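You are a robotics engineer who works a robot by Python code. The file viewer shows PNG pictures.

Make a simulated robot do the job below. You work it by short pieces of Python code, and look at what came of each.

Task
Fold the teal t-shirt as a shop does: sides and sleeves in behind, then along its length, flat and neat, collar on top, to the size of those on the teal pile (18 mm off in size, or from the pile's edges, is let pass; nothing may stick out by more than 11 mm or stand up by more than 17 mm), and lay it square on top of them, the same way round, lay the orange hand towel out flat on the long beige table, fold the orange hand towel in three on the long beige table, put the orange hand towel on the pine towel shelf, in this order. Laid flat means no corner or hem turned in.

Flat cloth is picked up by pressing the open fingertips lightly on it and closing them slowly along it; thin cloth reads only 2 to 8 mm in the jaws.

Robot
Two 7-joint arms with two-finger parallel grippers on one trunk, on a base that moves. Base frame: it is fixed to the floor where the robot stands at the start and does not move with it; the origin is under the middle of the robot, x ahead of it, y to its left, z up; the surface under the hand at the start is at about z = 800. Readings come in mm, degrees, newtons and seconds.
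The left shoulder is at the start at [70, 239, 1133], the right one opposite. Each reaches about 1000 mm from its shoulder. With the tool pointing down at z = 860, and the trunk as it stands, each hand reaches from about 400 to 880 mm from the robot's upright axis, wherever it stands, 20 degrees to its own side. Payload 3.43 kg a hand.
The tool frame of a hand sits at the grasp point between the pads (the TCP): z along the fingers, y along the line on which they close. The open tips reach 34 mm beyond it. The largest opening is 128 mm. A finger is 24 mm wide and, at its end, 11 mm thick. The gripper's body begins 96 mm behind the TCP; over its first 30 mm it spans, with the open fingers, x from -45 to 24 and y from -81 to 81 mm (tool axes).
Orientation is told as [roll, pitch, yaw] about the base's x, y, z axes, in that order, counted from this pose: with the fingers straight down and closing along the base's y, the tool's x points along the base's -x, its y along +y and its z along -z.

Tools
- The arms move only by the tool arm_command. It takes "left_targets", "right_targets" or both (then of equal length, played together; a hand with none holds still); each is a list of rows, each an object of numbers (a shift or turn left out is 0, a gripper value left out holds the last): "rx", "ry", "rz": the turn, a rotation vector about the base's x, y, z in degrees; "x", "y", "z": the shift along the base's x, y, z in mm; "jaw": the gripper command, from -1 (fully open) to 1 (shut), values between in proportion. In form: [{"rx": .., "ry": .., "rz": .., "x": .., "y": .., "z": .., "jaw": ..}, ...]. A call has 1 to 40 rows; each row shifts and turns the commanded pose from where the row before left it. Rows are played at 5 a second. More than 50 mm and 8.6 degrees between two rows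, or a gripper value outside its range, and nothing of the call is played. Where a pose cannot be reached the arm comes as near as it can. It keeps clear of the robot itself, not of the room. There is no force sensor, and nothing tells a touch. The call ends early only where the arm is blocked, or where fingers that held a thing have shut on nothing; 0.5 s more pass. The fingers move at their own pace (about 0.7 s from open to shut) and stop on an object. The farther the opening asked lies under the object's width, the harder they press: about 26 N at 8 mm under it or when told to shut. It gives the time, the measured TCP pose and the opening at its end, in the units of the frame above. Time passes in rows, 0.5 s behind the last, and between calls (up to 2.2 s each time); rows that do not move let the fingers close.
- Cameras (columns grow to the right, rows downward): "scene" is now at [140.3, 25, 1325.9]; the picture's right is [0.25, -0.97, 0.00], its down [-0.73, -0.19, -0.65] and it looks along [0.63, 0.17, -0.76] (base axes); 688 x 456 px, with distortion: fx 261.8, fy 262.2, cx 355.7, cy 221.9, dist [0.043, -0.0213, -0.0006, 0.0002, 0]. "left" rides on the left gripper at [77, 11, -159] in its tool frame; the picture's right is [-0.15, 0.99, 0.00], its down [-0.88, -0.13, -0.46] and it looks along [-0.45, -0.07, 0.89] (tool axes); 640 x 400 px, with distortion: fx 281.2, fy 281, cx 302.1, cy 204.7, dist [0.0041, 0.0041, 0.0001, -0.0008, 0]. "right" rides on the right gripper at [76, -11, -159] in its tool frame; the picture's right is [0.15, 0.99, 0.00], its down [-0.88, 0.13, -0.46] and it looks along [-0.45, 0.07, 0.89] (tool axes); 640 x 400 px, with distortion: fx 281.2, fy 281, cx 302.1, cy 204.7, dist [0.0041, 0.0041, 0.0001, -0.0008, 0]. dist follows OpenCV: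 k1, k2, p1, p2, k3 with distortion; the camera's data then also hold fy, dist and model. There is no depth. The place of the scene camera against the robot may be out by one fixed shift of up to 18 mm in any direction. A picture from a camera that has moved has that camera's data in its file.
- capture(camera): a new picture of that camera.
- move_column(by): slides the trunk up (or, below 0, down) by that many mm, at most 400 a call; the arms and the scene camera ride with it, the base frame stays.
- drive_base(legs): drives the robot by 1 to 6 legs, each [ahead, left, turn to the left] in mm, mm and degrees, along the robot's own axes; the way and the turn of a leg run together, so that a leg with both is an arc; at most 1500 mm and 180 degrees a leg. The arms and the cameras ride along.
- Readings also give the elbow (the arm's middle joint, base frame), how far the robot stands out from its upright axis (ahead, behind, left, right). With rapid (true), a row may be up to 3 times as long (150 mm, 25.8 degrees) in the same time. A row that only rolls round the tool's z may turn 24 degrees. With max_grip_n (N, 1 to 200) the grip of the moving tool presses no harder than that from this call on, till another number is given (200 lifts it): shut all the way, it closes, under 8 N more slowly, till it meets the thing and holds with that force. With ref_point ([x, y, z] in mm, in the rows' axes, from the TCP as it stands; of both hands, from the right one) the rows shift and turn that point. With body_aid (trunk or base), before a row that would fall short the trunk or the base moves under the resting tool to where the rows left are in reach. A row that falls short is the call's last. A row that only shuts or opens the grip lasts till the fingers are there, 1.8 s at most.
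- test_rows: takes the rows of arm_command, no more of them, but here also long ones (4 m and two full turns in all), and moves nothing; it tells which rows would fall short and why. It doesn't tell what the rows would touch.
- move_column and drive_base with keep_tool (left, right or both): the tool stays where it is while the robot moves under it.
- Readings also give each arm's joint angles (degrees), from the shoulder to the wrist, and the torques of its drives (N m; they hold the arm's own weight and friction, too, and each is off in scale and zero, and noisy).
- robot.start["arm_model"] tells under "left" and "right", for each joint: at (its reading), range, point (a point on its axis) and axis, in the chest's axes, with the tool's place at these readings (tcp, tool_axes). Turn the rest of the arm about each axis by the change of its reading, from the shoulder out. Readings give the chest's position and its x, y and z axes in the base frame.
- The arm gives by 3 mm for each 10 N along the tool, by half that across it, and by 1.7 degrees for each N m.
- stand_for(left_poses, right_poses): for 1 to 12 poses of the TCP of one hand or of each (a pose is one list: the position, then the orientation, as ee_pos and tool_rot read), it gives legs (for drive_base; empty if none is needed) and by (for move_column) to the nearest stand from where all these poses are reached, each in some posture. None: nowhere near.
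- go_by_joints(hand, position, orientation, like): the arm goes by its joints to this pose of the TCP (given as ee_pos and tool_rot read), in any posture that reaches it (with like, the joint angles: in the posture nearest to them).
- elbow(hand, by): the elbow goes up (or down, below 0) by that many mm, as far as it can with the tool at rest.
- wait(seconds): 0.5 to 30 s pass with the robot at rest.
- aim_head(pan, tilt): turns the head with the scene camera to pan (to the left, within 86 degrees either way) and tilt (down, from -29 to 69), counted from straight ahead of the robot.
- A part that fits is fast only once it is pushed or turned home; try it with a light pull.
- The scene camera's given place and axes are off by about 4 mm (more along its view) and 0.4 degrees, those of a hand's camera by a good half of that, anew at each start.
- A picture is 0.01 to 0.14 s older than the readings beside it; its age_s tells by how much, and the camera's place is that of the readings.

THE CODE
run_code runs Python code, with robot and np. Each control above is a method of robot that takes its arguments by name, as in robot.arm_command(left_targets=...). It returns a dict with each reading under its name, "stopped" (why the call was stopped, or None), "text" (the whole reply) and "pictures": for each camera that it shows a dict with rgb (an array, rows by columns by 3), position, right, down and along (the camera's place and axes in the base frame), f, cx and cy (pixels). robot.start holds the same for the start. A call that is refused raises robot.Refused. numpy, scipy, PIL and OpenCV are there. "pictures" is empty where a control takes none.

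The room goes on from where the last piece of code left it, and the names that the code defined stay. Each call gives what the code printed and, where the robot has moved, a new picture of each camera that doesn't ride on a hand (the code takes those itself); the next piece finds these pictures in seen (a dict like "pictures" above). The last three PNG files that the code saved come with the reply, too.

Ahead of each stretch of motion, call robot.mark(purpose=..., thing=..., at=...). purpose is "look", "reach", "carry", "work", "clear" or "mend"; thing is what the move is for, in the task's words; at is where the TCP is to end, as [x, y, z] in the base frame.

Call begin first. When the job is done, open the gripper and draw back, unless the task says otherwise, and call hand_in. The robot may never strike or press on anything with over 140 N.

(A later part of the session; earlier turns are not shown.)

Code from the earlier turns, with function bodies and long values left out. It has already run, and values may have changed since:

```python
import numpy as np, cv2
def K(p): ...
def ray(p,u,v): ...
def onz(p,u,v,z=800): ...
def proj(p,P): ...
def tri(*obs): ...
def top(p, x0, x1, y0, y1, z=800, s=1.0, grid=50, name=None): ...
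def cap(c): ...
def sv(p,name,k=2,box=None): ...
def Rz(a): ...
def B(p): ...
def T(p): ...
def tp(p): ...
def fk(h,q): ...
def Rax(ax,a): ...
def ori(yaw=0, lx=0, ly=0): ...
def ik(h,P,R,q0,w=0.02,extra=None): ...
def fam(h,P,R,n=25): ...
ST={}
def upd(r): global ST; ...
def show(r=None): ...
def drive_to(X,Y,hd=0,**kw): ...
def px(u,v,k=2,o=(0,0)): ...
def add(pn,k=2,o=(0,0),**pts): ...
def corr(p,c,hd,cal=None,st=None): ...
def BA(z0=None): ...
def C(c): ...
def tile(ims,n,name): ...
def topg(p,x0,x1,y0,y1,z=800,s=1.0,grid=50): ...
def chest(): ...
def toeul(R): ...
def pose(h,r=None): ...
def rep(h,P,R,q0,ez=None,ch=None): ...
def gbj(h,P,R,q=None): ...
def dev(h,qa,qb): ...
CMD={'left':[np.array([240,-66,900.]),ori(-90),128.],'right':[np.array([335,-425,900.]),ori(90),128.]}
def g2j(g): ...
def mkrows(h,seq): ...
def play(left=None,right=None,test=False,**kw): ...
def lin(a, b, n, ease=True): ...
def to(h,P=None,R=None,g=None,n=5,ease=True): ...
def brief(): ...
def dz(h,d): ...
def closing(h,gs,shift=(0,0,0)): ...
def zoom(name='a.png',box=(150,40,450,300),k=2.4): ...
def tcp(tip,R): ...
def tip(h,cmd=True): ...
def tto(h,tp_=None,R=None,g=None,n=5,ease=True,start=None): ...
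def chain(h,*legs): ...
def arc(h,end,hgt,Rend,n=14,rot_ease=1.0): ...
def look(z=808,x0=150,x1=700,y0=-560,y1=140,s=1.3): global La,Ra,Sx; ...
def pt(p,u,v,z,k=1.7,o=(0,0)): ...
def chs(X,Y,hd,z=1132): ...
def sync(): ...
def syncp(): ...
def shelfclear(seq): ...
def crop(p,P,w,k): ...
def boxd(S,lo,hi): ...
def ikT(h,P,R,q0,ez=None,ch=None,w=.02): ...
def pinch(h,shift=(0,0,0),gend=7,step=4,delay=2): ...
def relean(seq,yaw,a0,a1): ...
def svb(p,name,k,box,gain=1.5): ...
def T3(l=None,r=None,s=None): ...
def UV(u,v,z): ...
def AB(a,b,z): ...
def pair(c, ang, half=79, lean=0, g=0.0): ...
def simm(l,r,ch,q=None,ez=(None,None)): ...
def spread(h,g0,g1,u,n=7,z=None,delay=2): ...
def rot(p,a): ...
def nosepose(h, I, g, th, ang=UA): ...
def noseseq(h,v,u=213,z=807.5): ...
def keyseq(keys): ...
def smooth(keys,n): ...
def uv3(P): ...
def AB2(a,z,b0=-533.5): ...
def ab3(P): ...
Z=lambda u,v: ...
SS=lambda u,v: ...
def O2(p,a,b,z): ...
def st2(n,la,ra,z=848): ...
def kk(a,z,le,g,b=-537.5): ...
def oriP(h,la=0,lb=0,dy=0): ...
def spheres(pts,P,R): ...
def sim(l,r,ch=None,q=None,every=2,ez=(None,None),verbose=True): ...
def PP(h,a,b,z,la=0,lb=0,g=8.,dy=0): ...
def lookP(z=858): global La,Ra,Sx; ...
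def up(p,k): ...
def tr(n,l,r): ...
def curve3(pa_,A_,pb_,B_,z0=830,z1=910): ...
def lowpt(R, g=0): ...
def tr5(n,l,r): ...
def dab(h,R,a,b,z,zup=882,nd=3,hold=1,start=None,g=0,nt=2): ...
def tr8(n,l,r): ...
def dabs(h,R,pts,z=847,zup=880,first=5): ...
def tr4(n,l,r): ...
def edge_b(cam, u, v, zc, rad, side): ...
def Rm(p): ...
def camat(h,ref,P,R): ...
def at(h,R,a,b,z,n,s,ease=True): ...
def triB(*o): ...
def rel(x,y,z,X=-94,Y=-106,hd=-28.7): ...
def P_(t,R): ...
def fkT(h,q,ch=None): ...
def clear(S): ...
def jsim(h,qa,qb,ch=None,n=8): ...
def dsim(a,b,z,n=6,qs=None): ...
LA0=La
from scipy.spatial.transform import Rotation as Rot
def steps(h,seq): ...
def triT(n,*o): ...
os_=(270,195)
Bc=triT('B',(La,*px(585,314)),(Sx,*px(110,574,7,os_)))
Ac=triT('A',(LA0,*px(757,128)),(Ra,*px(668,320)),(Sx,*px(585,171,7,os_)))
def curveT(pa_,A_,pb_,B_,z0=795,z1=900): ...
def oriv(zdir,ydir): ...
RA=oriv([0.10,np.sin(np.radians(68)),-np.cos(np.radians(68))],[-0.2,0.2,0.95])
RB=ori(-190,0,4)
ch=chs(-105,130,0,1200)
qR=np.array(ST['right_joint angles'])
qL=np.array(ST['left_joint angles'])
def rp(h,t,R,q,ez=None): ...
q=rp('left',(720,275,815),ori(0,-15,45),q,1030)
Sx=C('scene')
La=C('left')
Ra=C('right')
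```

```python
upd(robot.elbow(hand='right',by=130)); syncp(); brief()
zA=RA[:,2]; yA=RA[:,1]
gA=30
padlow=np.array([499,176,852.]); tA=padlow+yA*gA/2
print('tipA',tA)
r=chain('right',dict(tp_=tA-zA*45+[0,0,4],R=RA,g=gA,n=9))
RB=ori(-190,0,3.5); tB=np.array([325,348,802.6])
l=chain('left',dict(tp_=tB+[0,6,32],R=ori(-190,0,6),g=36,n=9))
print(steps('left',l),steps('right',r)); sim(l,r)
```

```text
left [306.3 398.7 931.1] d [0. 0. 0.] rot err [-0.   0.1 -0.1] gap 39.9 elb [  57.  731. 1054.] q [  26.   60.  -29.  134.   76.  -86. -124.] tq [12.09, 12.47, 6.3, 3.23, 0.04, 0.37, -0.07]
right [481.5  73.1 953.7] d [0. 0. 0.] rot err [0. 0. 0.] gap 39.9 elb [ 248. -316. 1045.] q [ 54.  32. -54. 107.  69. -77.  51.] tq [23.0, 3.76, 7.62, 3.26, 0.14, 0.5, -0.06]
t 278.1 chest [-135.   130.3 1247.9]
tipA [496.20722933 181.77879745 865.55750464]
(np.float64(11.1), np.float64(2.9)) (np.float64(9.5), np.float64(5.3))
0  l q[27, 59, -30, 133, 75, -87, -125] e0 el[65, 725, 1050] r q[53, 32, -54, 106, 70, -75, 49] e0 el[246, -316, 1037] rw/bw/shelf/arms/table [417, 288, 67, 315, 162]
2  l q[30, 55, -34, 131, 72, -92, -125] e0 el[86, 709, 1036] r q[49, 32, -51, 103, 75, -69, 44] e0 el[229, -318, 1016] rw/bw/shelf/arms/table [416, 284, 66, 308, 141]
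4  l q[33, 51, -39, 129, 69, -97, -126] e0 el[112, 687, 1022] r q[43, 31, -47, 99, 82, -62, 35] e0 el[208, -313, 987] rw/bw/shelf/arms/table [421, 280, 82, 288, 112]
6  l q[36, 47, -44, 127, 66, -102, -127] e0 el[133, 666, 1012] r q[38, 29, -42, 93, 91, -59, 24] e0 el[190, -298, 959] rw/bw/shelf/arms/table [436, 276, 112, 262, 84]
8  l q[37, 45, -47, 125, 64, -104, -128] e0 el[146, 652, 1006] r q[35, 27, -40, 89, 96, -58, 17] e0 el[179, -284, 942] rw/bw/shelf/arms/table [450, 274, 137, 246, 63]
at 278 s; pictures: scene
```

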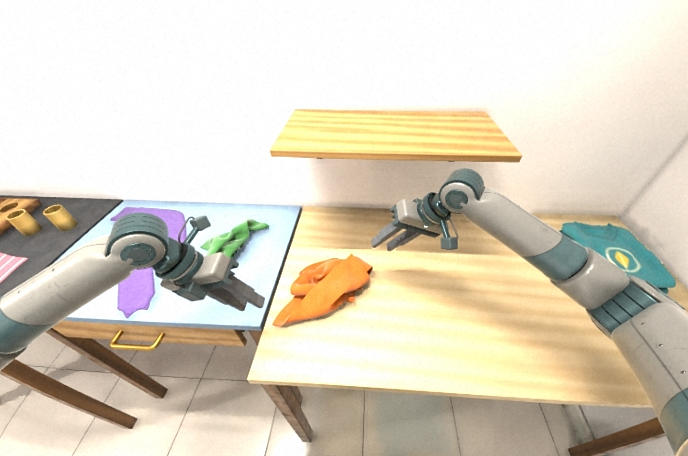

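```python
Ra=C('right'); Sx=C('scene')
print(Ra['position'],LA0['position'],Sx['position'])
for z in (835,845,855):
    print(z,'R',[np.round(onz(Ra,*px(u,v),z)[:2]).tolist() for u,v in [(537,222),(548,245),(570,277),(600,303),(625,310),(650,305),(700,303),(740,287)]])
    print(z,'L',[np.round(onz(LA0,*px(u,v),z)[:2]).tolist() for u,v in [(655,237),(690,195),(720,165),(733,145),(737,65),(745,35)]])
triT('roll apex',(Ra,*px(545,238)),(LA0,*px(654,236)))
print('opening'); curveT(Ra,[px(*p_) for p_ in [(555,238),(575,230),(590,215),(600,203)]],LA0,[px(*p_) for p_ in [(654,236),(650,222),(643,208),(636,198)]])
svb(Sx,'a.png',9,(265,240,390,335),1.0)
```

```text
[ 374.82541279  -29.3617923  1059.77240209] [ 271.40065848  128.11631145 1087.44542085] [   3.83727239  124.2177     1451.18905899]
835 R [[477.0, 97.0], [487.0, 107.0], [504.0, 125.0], [518.0, 151.0], [522.0, 170.0], [517.0, 186.0], [513.0, 224.0], [498.0, 251.0]]
835 L [[489.0, 109.0], [506.0, 135.0], [522.0, 155.0], [528.0, 167.0], [514.0, 203.0], [513.0, 217.0]]
845 R [[472.0, 92.0], [482.0, 101.0], [498.0, 118.0], [512.0, 143.0], [515.0, 161.0], [511.0, 177.0], [506.0, 213.0], [493.0, 238.0]]
845 L [[480.0, 110.0], [497.0, 135.0], [512.0, 154.0], [518.0, 165.0], [504.0, 200.0], [504.0, 213.0]]
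855 R [[468.0, 86.0], [477.0, 95.0], [492.0, 112.0], [505.0, 135.0], [508.0, 152.0], [504.0, 167.0], [500.0, 202.0], [487.0, 226.0]]
855 L [[471.0, 111.0], [487.0, 135.0], [502.0, 153.0], [507.0, 164.0], [494.0, 197.0], [494.0, 210.0]]
roll apex [488.7 108.4 830.5] [[0.9, 2.4], [-2.1, 0.4]]
opening
(277.2, 118.8) [([492.0, 120.0, 818.0], 0.0)]
(287.2, 114.8) [([480.0, 122.0, 830.0], 0.0)]
(294.8, 107.2) [([471.0, 126.0, 831.0], 1.0)]
(299.8, 101.2) []
at 278 s; pictures: a.png
```

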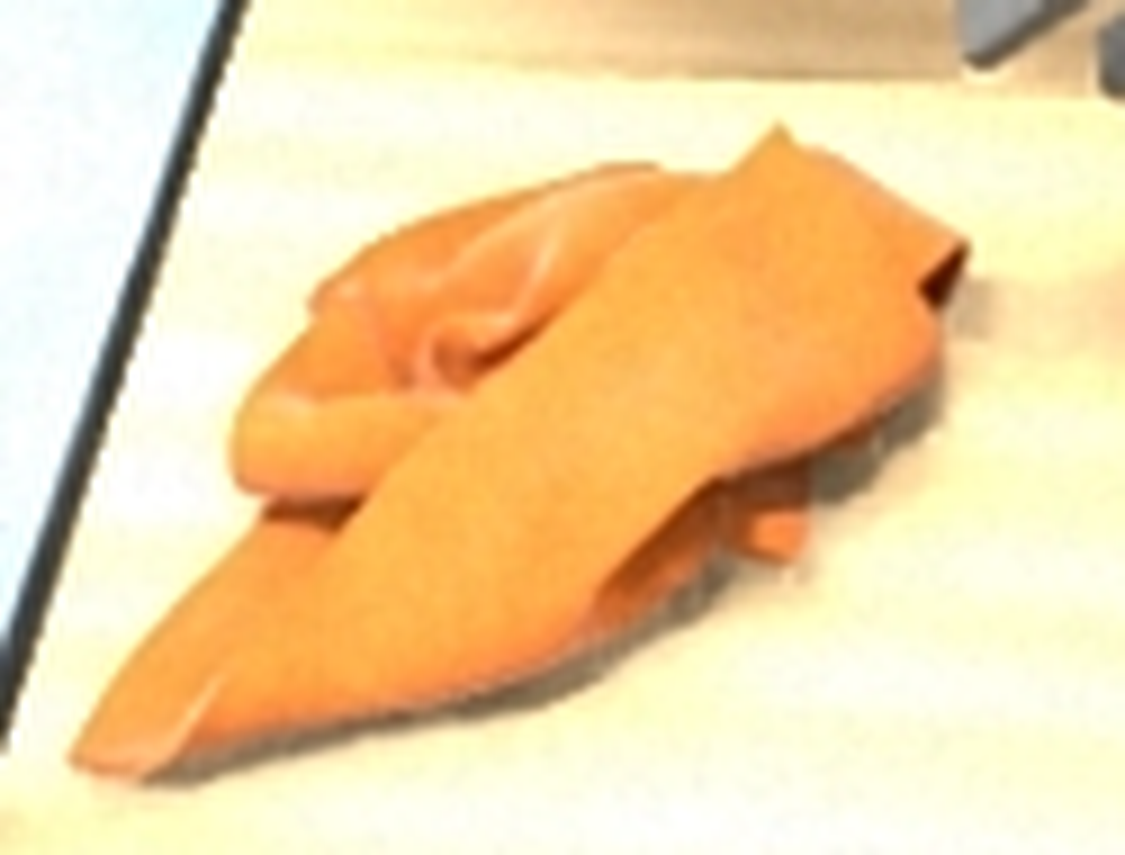

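```python
l=chain('left',dict(tp_=tB+[0,4,30],R=ori(-190,0,5),g=36,n=5),dict(tp_=tB+[0,0,0.4],R=RB,g=36,n=4))
robot.mark(purpose='reach',thing='orange hand towel',at=B(l[-1][0]).tolist())
play(left=l); brief()
La=C('left'); Sx=C('scene')
svb(La,'a.png',4,(170,40,450,280),1.2); svb(Sx,'b.png',9,(240,250,365,345),1.0)
```

```text
left [325.2 349.8 837.4] d [ 0.2 -0.3  0.5] rot err [ 0.   0.3 -0.1] gap 36.0 elb [ 157.  653. 1018.] q [  41.   45.  -57.  123.   61.  -99. -125.] tq [16.23, 6.96, 6.07, 4.51, 0.02, 0.1, -0.1]
right [481.6  72.8 953.5] d [ 0.1 -0.4 -0.2] rot err [0.1 0.  0. ] gap 39.9 elb [ 249. -316. 1044.] q [ 54.  32. -54. 107.  69. -77.  51.] tq [22.37, 3.35, 7.79, 3.53, 0.07, 0.44, -0.02]
t 280.4 chest [-134.5  129.8 1247.7]
at 281 s; pictures: scene, a.png, b.png
```

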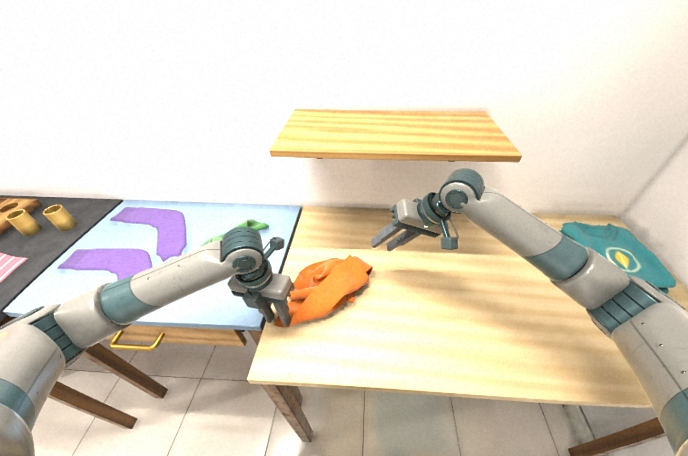

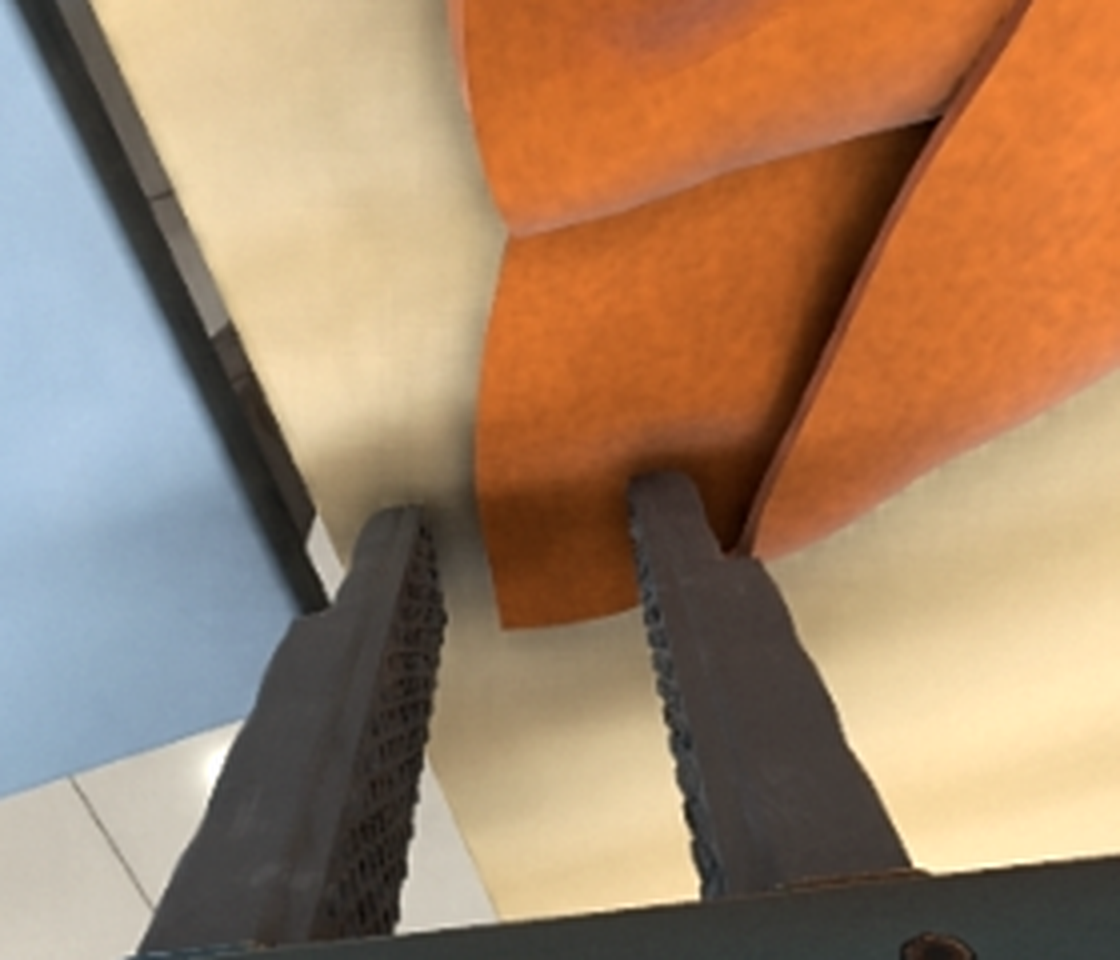

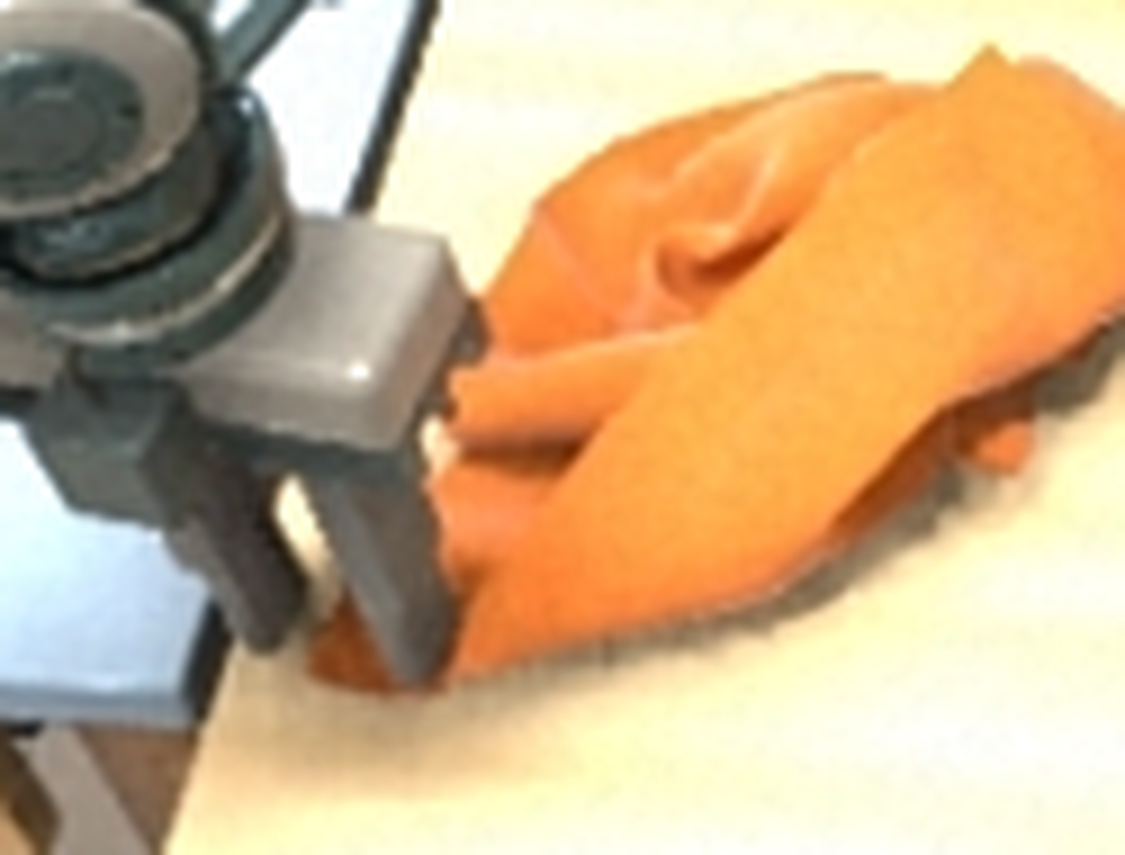

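```python
u=np.array([-np.sin(np.radians(10)),-np.cos(np.radians(10)),0])
t0=tip('left'); l=tto('left',t0+[0,0,-1.8],RB,36,1)
gs=[31,26,21,16,11,6,0,0,0]; sh=[0,1.5,4,6.5,9,11,12.5,13,13]
for g,s in zip(gs,sh): l.append((tcp(t0+[0,0,-1.8]+u*s,RB),RB,g))
robot.mark(purpose='reach',thing='orange hand towel',at=B(l[-1][0]).tolist())
play(left=l); brief()
La=C('left'); Sx=C('scene')
svb(La,'a.png',4,(170,40,450,280),1.2); svb(Sx,'b.png',9,(240,250,365,345),1.0)
```

```text
left [323.  337.7 837.3] d [0.2 0.5 2.2] rot err [ 0.  -0.1 -0.1] gap 5.9 elb [ 162.  645. 1013.] q [  42.   44.  -58.  124.   60. -100. -123.] tq [15.81, 5.34, 4.69, 4.0, 0.15, 0.2, -0.03]
right [481.4  72.9 953.6] d [-0.1 -0.2 -0.1] rot err [0.1 0.  0.1] gap 39.9 elb [ 249. -315. 1044.] q [ 54.  32. -54. 107.  69. -77.  51.] tq [22.65, 3.58, 7.8, 3.54, 0.06, 0.43, -0.02]
t 282.9 chest [-134.8  129.8 1247.7]
at 283 s; pictures: scene, a.png, b.png
```

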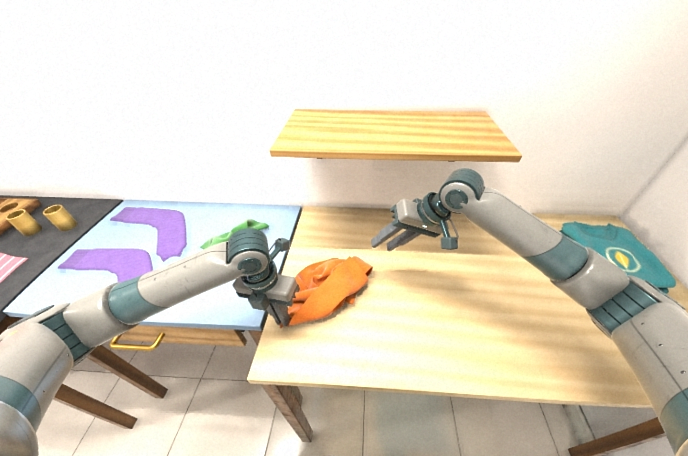

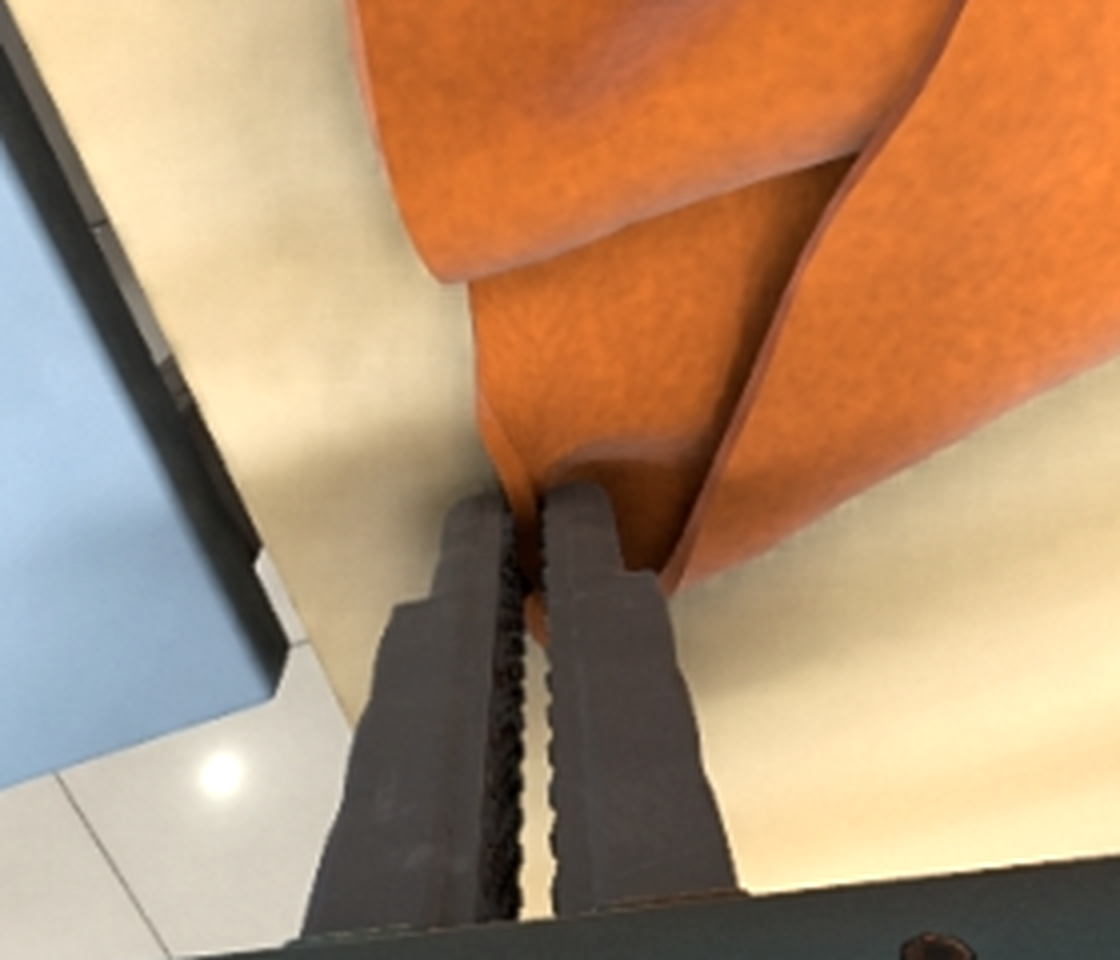

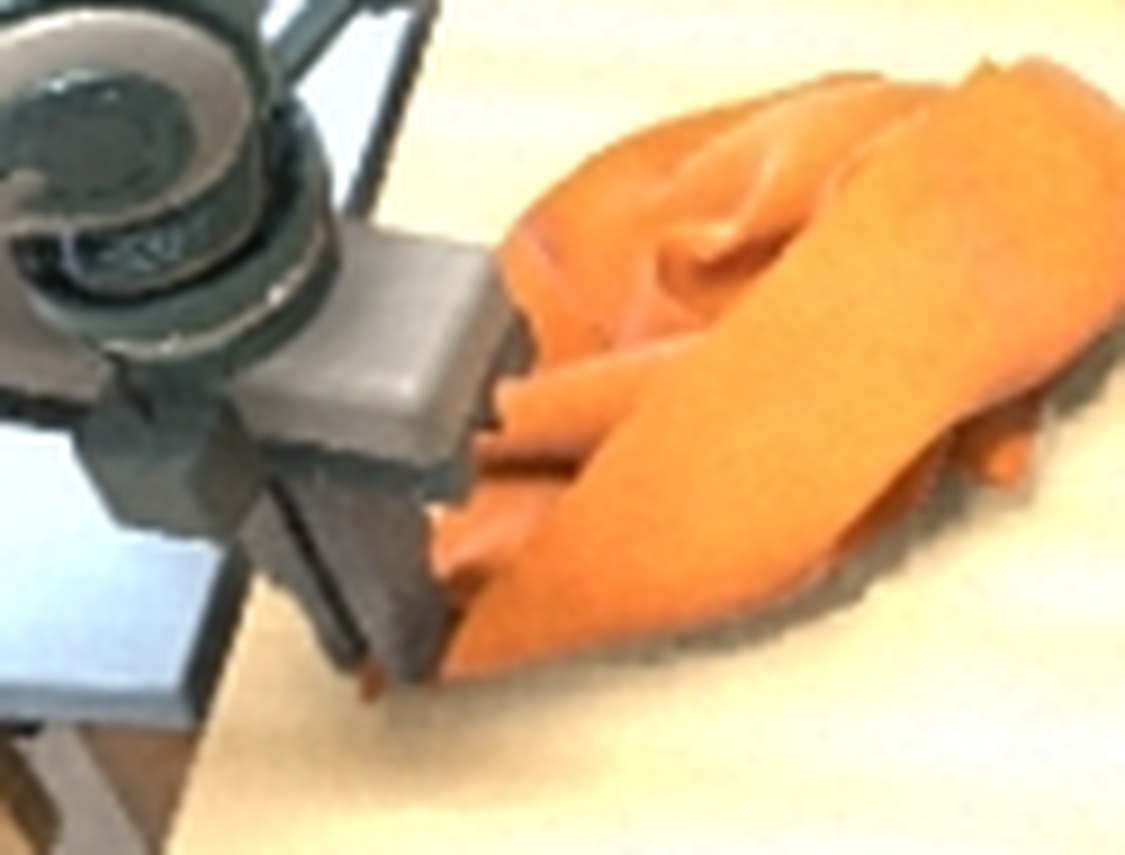

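```python
tl=tip('left')
l=smooth([(tl,RB,0),(np.array([335,315,900.]),ori(-170,0,12),0),(np.array([340,270,1060.]),ori(-130,0,30),0),(np.array([330,250,1200.]),ori(-100,0,42),0)],20) if False else None
def path(h,keys,n,ease=True):
    # keys: list of (tip,R,gap) after the present pose; smooth spline through them, even pace
    from scipy.interpolate import PchipInterpolator
    from scipy.spatial.transform import RotationSpline
    ks=[(tip(h),CMD[h][1],CMD[h][2])]+list(keys)
    P=np.array([k[0] for k in ks],float); Rs=Rot.from_matrix(np.array([k[1] for k in ks]))
    d=[max(np.linalg.norm(P[i+1]-P[i])/40,np.degrees((Rs[i+1]*Rs[i].inv()).magnitude())/7.5,0.3) for i in range(len(ks)-1)]
    s=np.r_[0,np.cumsum(d)]; s/=s[-1]
    t=np.arange(1,n+1)/n
    if ease:
        v=np.minimum(1,np.minimum(np.arange(n)+1,n-np.arange(n))/3.0); t=np.cumsum(v)/v.sum()
    t=np.clip(t,0,1)
    Pp=PchipInterpolator(s,P)(t); Rr_=RotationSpline(s,Rs)(t).as_matrix(); G=np.interp(t,s,[k[2] for k in ks])
    return [(tcp(Pp[i],Rr_[i]),Rr_[i],float(G[i])) for i in range(n)]
l=path('left',[(np.array([335,315,900.]),ori(-170,0,12),0),(np.array([340,270,1060.]),ori(-130,0,30),0),(np.array([330,250,1200.]),ori(-100,0,42),0)],18)
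r=path('right',[(np.array([400,-20,985.]),ori(45,-5,-55),40),(np.array([340,-40,1000.]),ori(80,0,-70),40)],18)
print(steps('left',l),steps('right',r)); sim(l,r,every=3); play(left=l,right=r,test=True)
```

```text
(np.float64(28.7), np.float64(6.1)) (np.float64(23.8), np.float64(4.7))
0  l q[42, 44, -57, 124, 62, -100, -122] e0 el[165, 644, 1015] r q[54, 33, -54, 107, 70, -76, 49] e0 el[246, -323, 1043] rw/bw/shelf/arms/table [411, 293, 73, 240, 114]
3  l q[45, 44, -49, 126, 72, -103, -105] e0 el[181, 646, 1034] r q[49, 42, -48, 113, 81, -71, 33] e0 el[199, -381, 1046] rw/bw/shelf/arms/table [355, 312, 96, 264, 159]
6  l q[49, 43, -42, 128, 82, -103, -86] e0 el[196, 646, 1053] r q[43, 49, -40, 114, 94, -68, 12] e0 el[151, -422, 1047] rw/bw/shelf/arms/table [314, 328, 107, 306, 174]
9  l q[53, 43, -37, 127, 91, -101, -67] e0 el[211, 644, 1071] r q[36, 53, -33, 114, 104, -67, -8] e0 el[115, -440, 1040] rw/bw/shelf/arms/table [296, 344, 117, 324, 176]
12  l q[59, 42, -33, 126, 100, -99, -47] e0 el[228, 643, 1100] r q[28, 54, -27, 115, 111, -66, -26] e0 el[83, -449, 1028] rw/bw/shelf/arms/table [287, 362, 131, 337, 174]
15  l q[66, 42, -30, 124, 108, -96, -26] e0 el[243, 644, 1139] r q[21, 53, -20, 115, 116, -67, -44] e0 el[57, -448, 1011] rw/bw/shelf/arms/table [288, 379, 145, 365, 165]
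17  l q[68, 43, -30, 123, 111, -95, -19] e0 el[247, 645, 1153] r q[19, 53, -19, 115, 118, -68, -50] e0 el[51, -445, 1004] rw/bw/shelf/arms/table [291, 383, 149, 378, 161]
every row is in reach
at 283 s; pictures: scene
```

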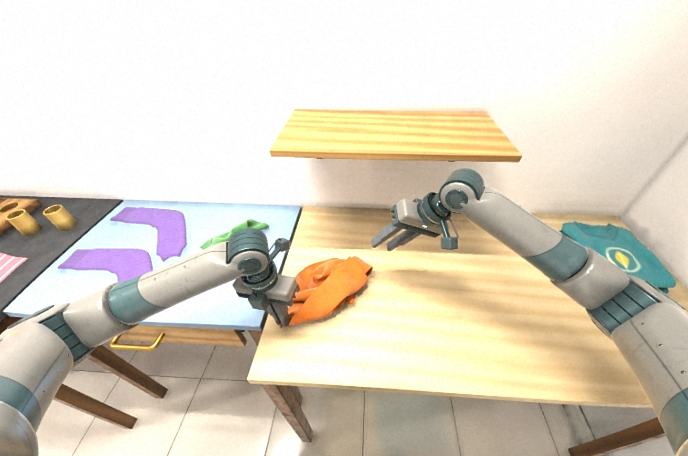

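```python
robot.mark(purpose='work',thing='orange hand towel',at=B(l[-1][0]).tolist())
play(left=l,right=r); brief()
La=C('left'); Sx=C('scene'); Ra=C('right')
svb(Ra,'a.png',2,(0,0,640,400),1.2); svb(Sx,'b.png',4,(200,100,480,400),1.0); svb(La,'c.png',2,(0,0,640,400),1.2)
```

```text
left [ 330.4  272.6 1225.6] d [ 0.4 -0.2  0.3] rot err [-0.   0.2 -0.1] gap 3.0 elb [ 236.  661. 1172.] q [ 71.  46. -34. 123. 112. -91. -20.] tq [19.69, 3.82, 5.84, -1.07, 0.06, 0.78, -0.07]
right [ 340.2  -71.5 1011.7] d [0.2 0.4 0.1] rot err [ 0.  -0.1 -0.1] gap 39.9 elb [  49. -458. 1025.] q [ 21.  56. -23. 115. 120. -64. -52.] tq [13.55, 14.38, 7.27, 4.02, 0.76, 0.38, -0.01]
t 288.0 chest [-135.1  128.9 1247.6]
at 288 s; pictures: scene, a.png, b.png, c.png
```

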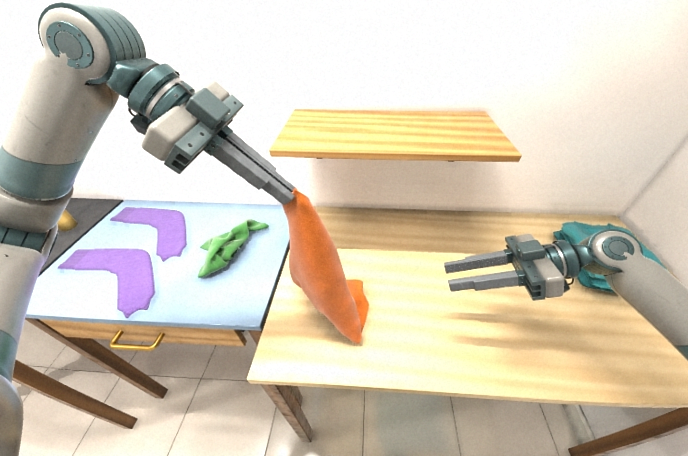

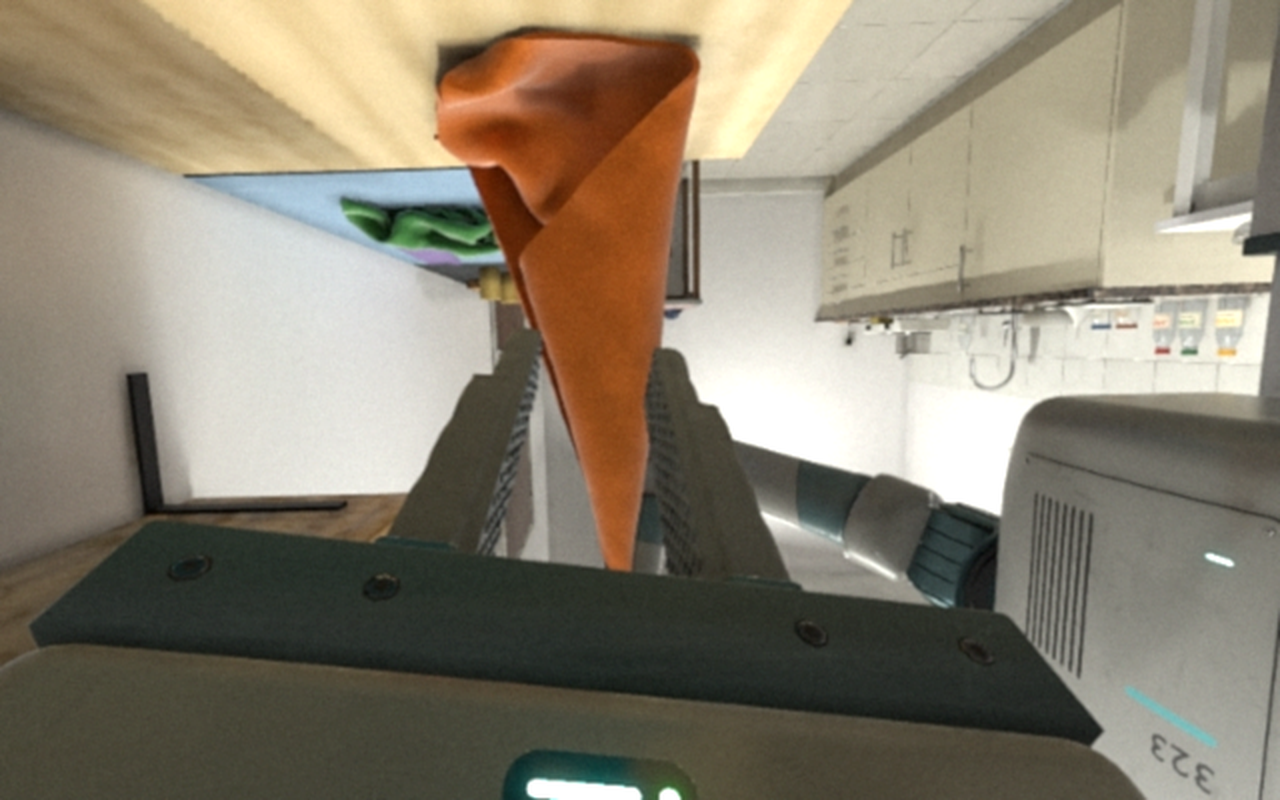

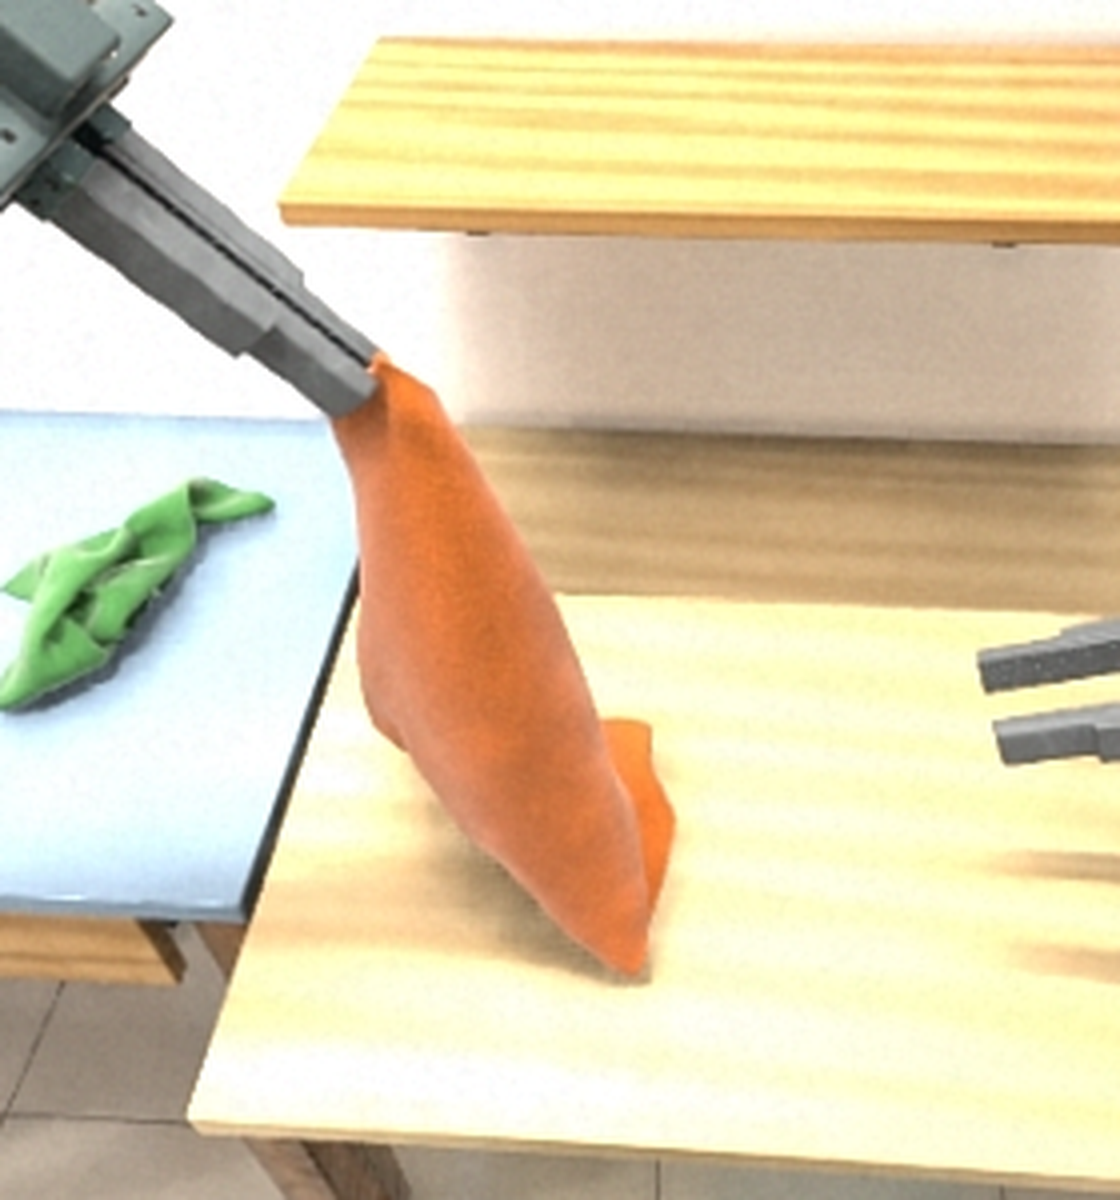

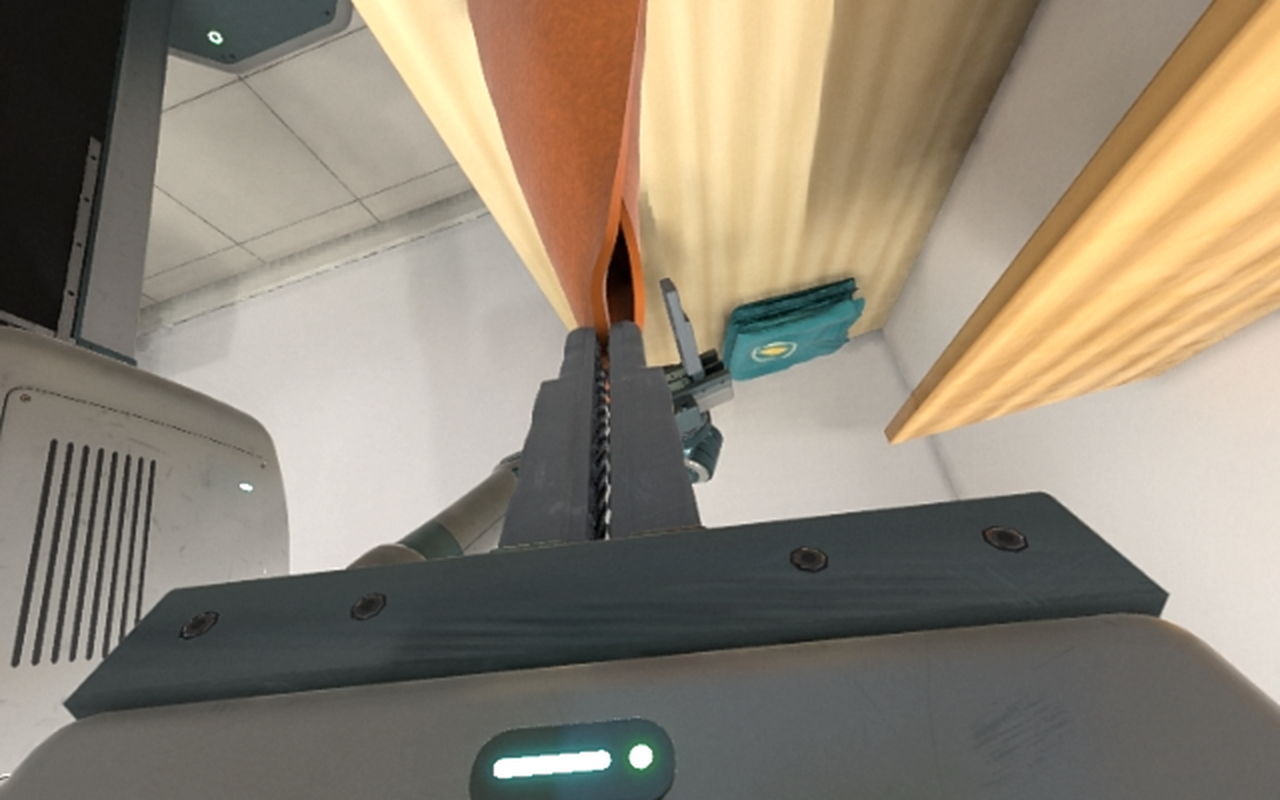

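```python
Bt=tip('left')
d=ray(Ra,*px(520,258)); o=np.array(Ra['position'])
for t in range(250,520,30): print(np.round(o+d*t), round(np.linalg.norm(o+d*t-Bt)))
l=path('left',[(np.array([325,235,1320.]),ori(-130,0,22),0),(np.array([315,220,1385.]),ori(-180,-10,10),0),(np.array([310,215,1395.]),ori(-240,-14,6),0)],24)
print(steps('left',l)); sim(l,None,every=3); sim(l,None,every=6,ez=(1450,None)); play(left=l,test=True)
```

```text
[375.  -8. 954.] 359
[379.  21. 950.] 342
[384.  51. 946.] 328
[388.  80. 942.] 315
[393. 109. 937.] 305
[397. 139. 933.] 297
[402. 168. 929.] 292
[406. 197. 925.] 291
[411. 227. 920.] 292
(np.float64(28.7), np.float64(6.9))
0  l q[73, 45, -35, 122, 113, -92, -22] e0 el[245, 655, 1181] rw/bw/shelf/arms/table [278, 383, 149, 382, 168]
3  l q[88, 36, -38, 113, 117, -106, -28] e0 el[294, 600, 1262] rw/bw/shelf/arms/table [278, 383, 149, 416, 168]
6  l q[99, 29, -43, 107, 118, -115, -42] e0 el[310, 554, 1335] rw/bw/shelf/arms/table [278, 383, 149, 444, 168]
9  l q[110, 28, -51, 104, 119, -115, -61] e0 el[294, 543, 1400] rw/bw/shelf/arms/table [278, 383, 149, 463, 168]
12  l q[115, 27, -55, 103, 119, -115, -81] e0 el[282, 536, 1434] rw/bw/shelf/arms/table [278, 383, 149, 475, 168]
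15  l q[118, 26, -56, 104, 118, -115, -101] e0 el[276, 531, 1448] rw/bw/shelf/arms/table [278, 383, 149, 478, 168]
18  l q[120, 26, -58, 103, 118, -115, -122] e0 el[271, 527, 1459] rw/bw/shelf/arms/table [278, 383, 149, 480, 168]
21  l q[121, 25, -59, 104, 118, -115, -142] e0 el[267, 525, 1468] rw/bw/shelf/arms/table [278, 383, 149, 481, 168]
23  l q[121, 25, -59, 104, 118, -115, -148] e0 el[266, 524, 1469] rw/bw/shelf/arms/table [278, 383, 149, 481, 168]
0  l q[140, 53, -126, 122, 145, -49, -57] e0 el[127, 692, 1450] rw/bw/shelf/arms/table [278, 383, 149, 382, 168]
6  l q[149, 37, -115, 107, 145, -75, -76] e0 el[132, 603, 1547] rw/bw/shelf/arms/table [278, 383, 149, 444, 168]
12  l q[150, 32, -105, 103, 138, -85, -105] e0 el[130, 568, 1572] rw/bw/shelf/arms/table [278, 383, 149, 475, 168]
18  l q[146, 31, -96, 103, 132, -90, -139] e0 el[150, 560, 1565] rw/bw/shelf/arms/table [278, 383, 149, 480, 168]
23  l q[143, 31, -91, 104, 129, -94, -163] e0 el[165, 556, 1556] rw/bw/shelf/arms/table [278, 383, 149, 481, 168]
every row is in reach
at 290 s; pictures: scene
```

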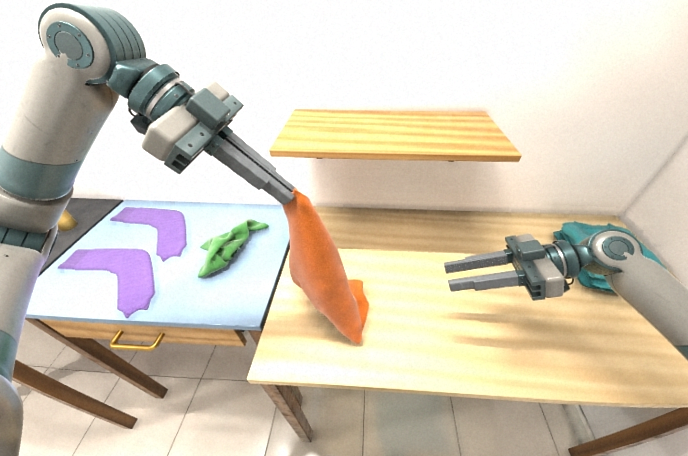

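```python
l=path('left',[(np.array([325,235,1320.]),ori(-130,0,22),0),(np.array([315,220,1380.]),ori(-175,-10,10),0),(np.array([312,218,1390.]),ori(-215,-14,6),0)],21)
r=path('right',[(np.array([320,-20,1110.]),ori(85,0,-75),40)],21)
print(steps('left',l),steps('right',r)); sim(l,r,every=10)
robot.mark(purpose='work',thing='orange hand towel',at=B(l[-1][0]).tolist())
play(left=l,right=r); brief()
La=C('left'); Sx=C('scene'); Ra=C('right')
svb(Ra,'a.png',2,(0,0,640,400),1.2); svb(Sx,'b.png',3,(150,0,530,400),1.0); svb(La,'c.png',2,(0,0,640,400),1.2)
```

```text
(np.float64(27.9), np.float64(6.7)) (np.float64(5.8), np.float64(0.4))
0  l q[73, 45, -35, 122, 113, -92, -22] e0 el[244, 655, 1181] r q[22, 56, -23, 115, 120, -64, -52] e0 el[53, -458, 1023] rw/bw/shelf/arms/table [278, 383, 148, 380, 169]
10  l q[111, 27, -52, 104, 119, -115, -65] e0 el[291, 540, 1409] r q[24, 57, -21, 120, 123, -63, -48] e0 el[60, -463, 1035] rw/bw/shelf/arms/table [273, 394, 139, 414, 189]
20  l q[120, 26, -59, 105, 117, -115, -123] e0 el[268, 527, 1464] r q[27, 57, -19, 123, 125, -62, -45] e0 el[71, -466, 1046] rw/bw/shelf/arms/table [270, 403, 143, 382, 198]
left [ 304.4  221.3 1422.6] d [ 0.6 -0.2 -0.2] rot err [-0.2  0.  -0.1] gap 2.6 elb [ 204.  556. 1520.] q [ 134.   30.  -78.  105.  124. -101. -132.] tq [17.5, -2.46, 5.45, -5.19, -0.32, 0.19, -0.08]
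right [ 320.3  -52.4 1117.9] d [ 0.3  0.5 -0.9] rot err [-0.2 -0.   0.4] gap 39.9 elb [  69. -465. 1048.] q [ 28.  57. -19. 124. 125. -62. -45.] tq [13.05, 14.13, 7.22, 2.7, 0.72, 0.56, -0.04]
t 295.4 chest [-135.2  128.4 1246.7]
at 296 s; pictures: scene, a.png, b.png, c.png
```

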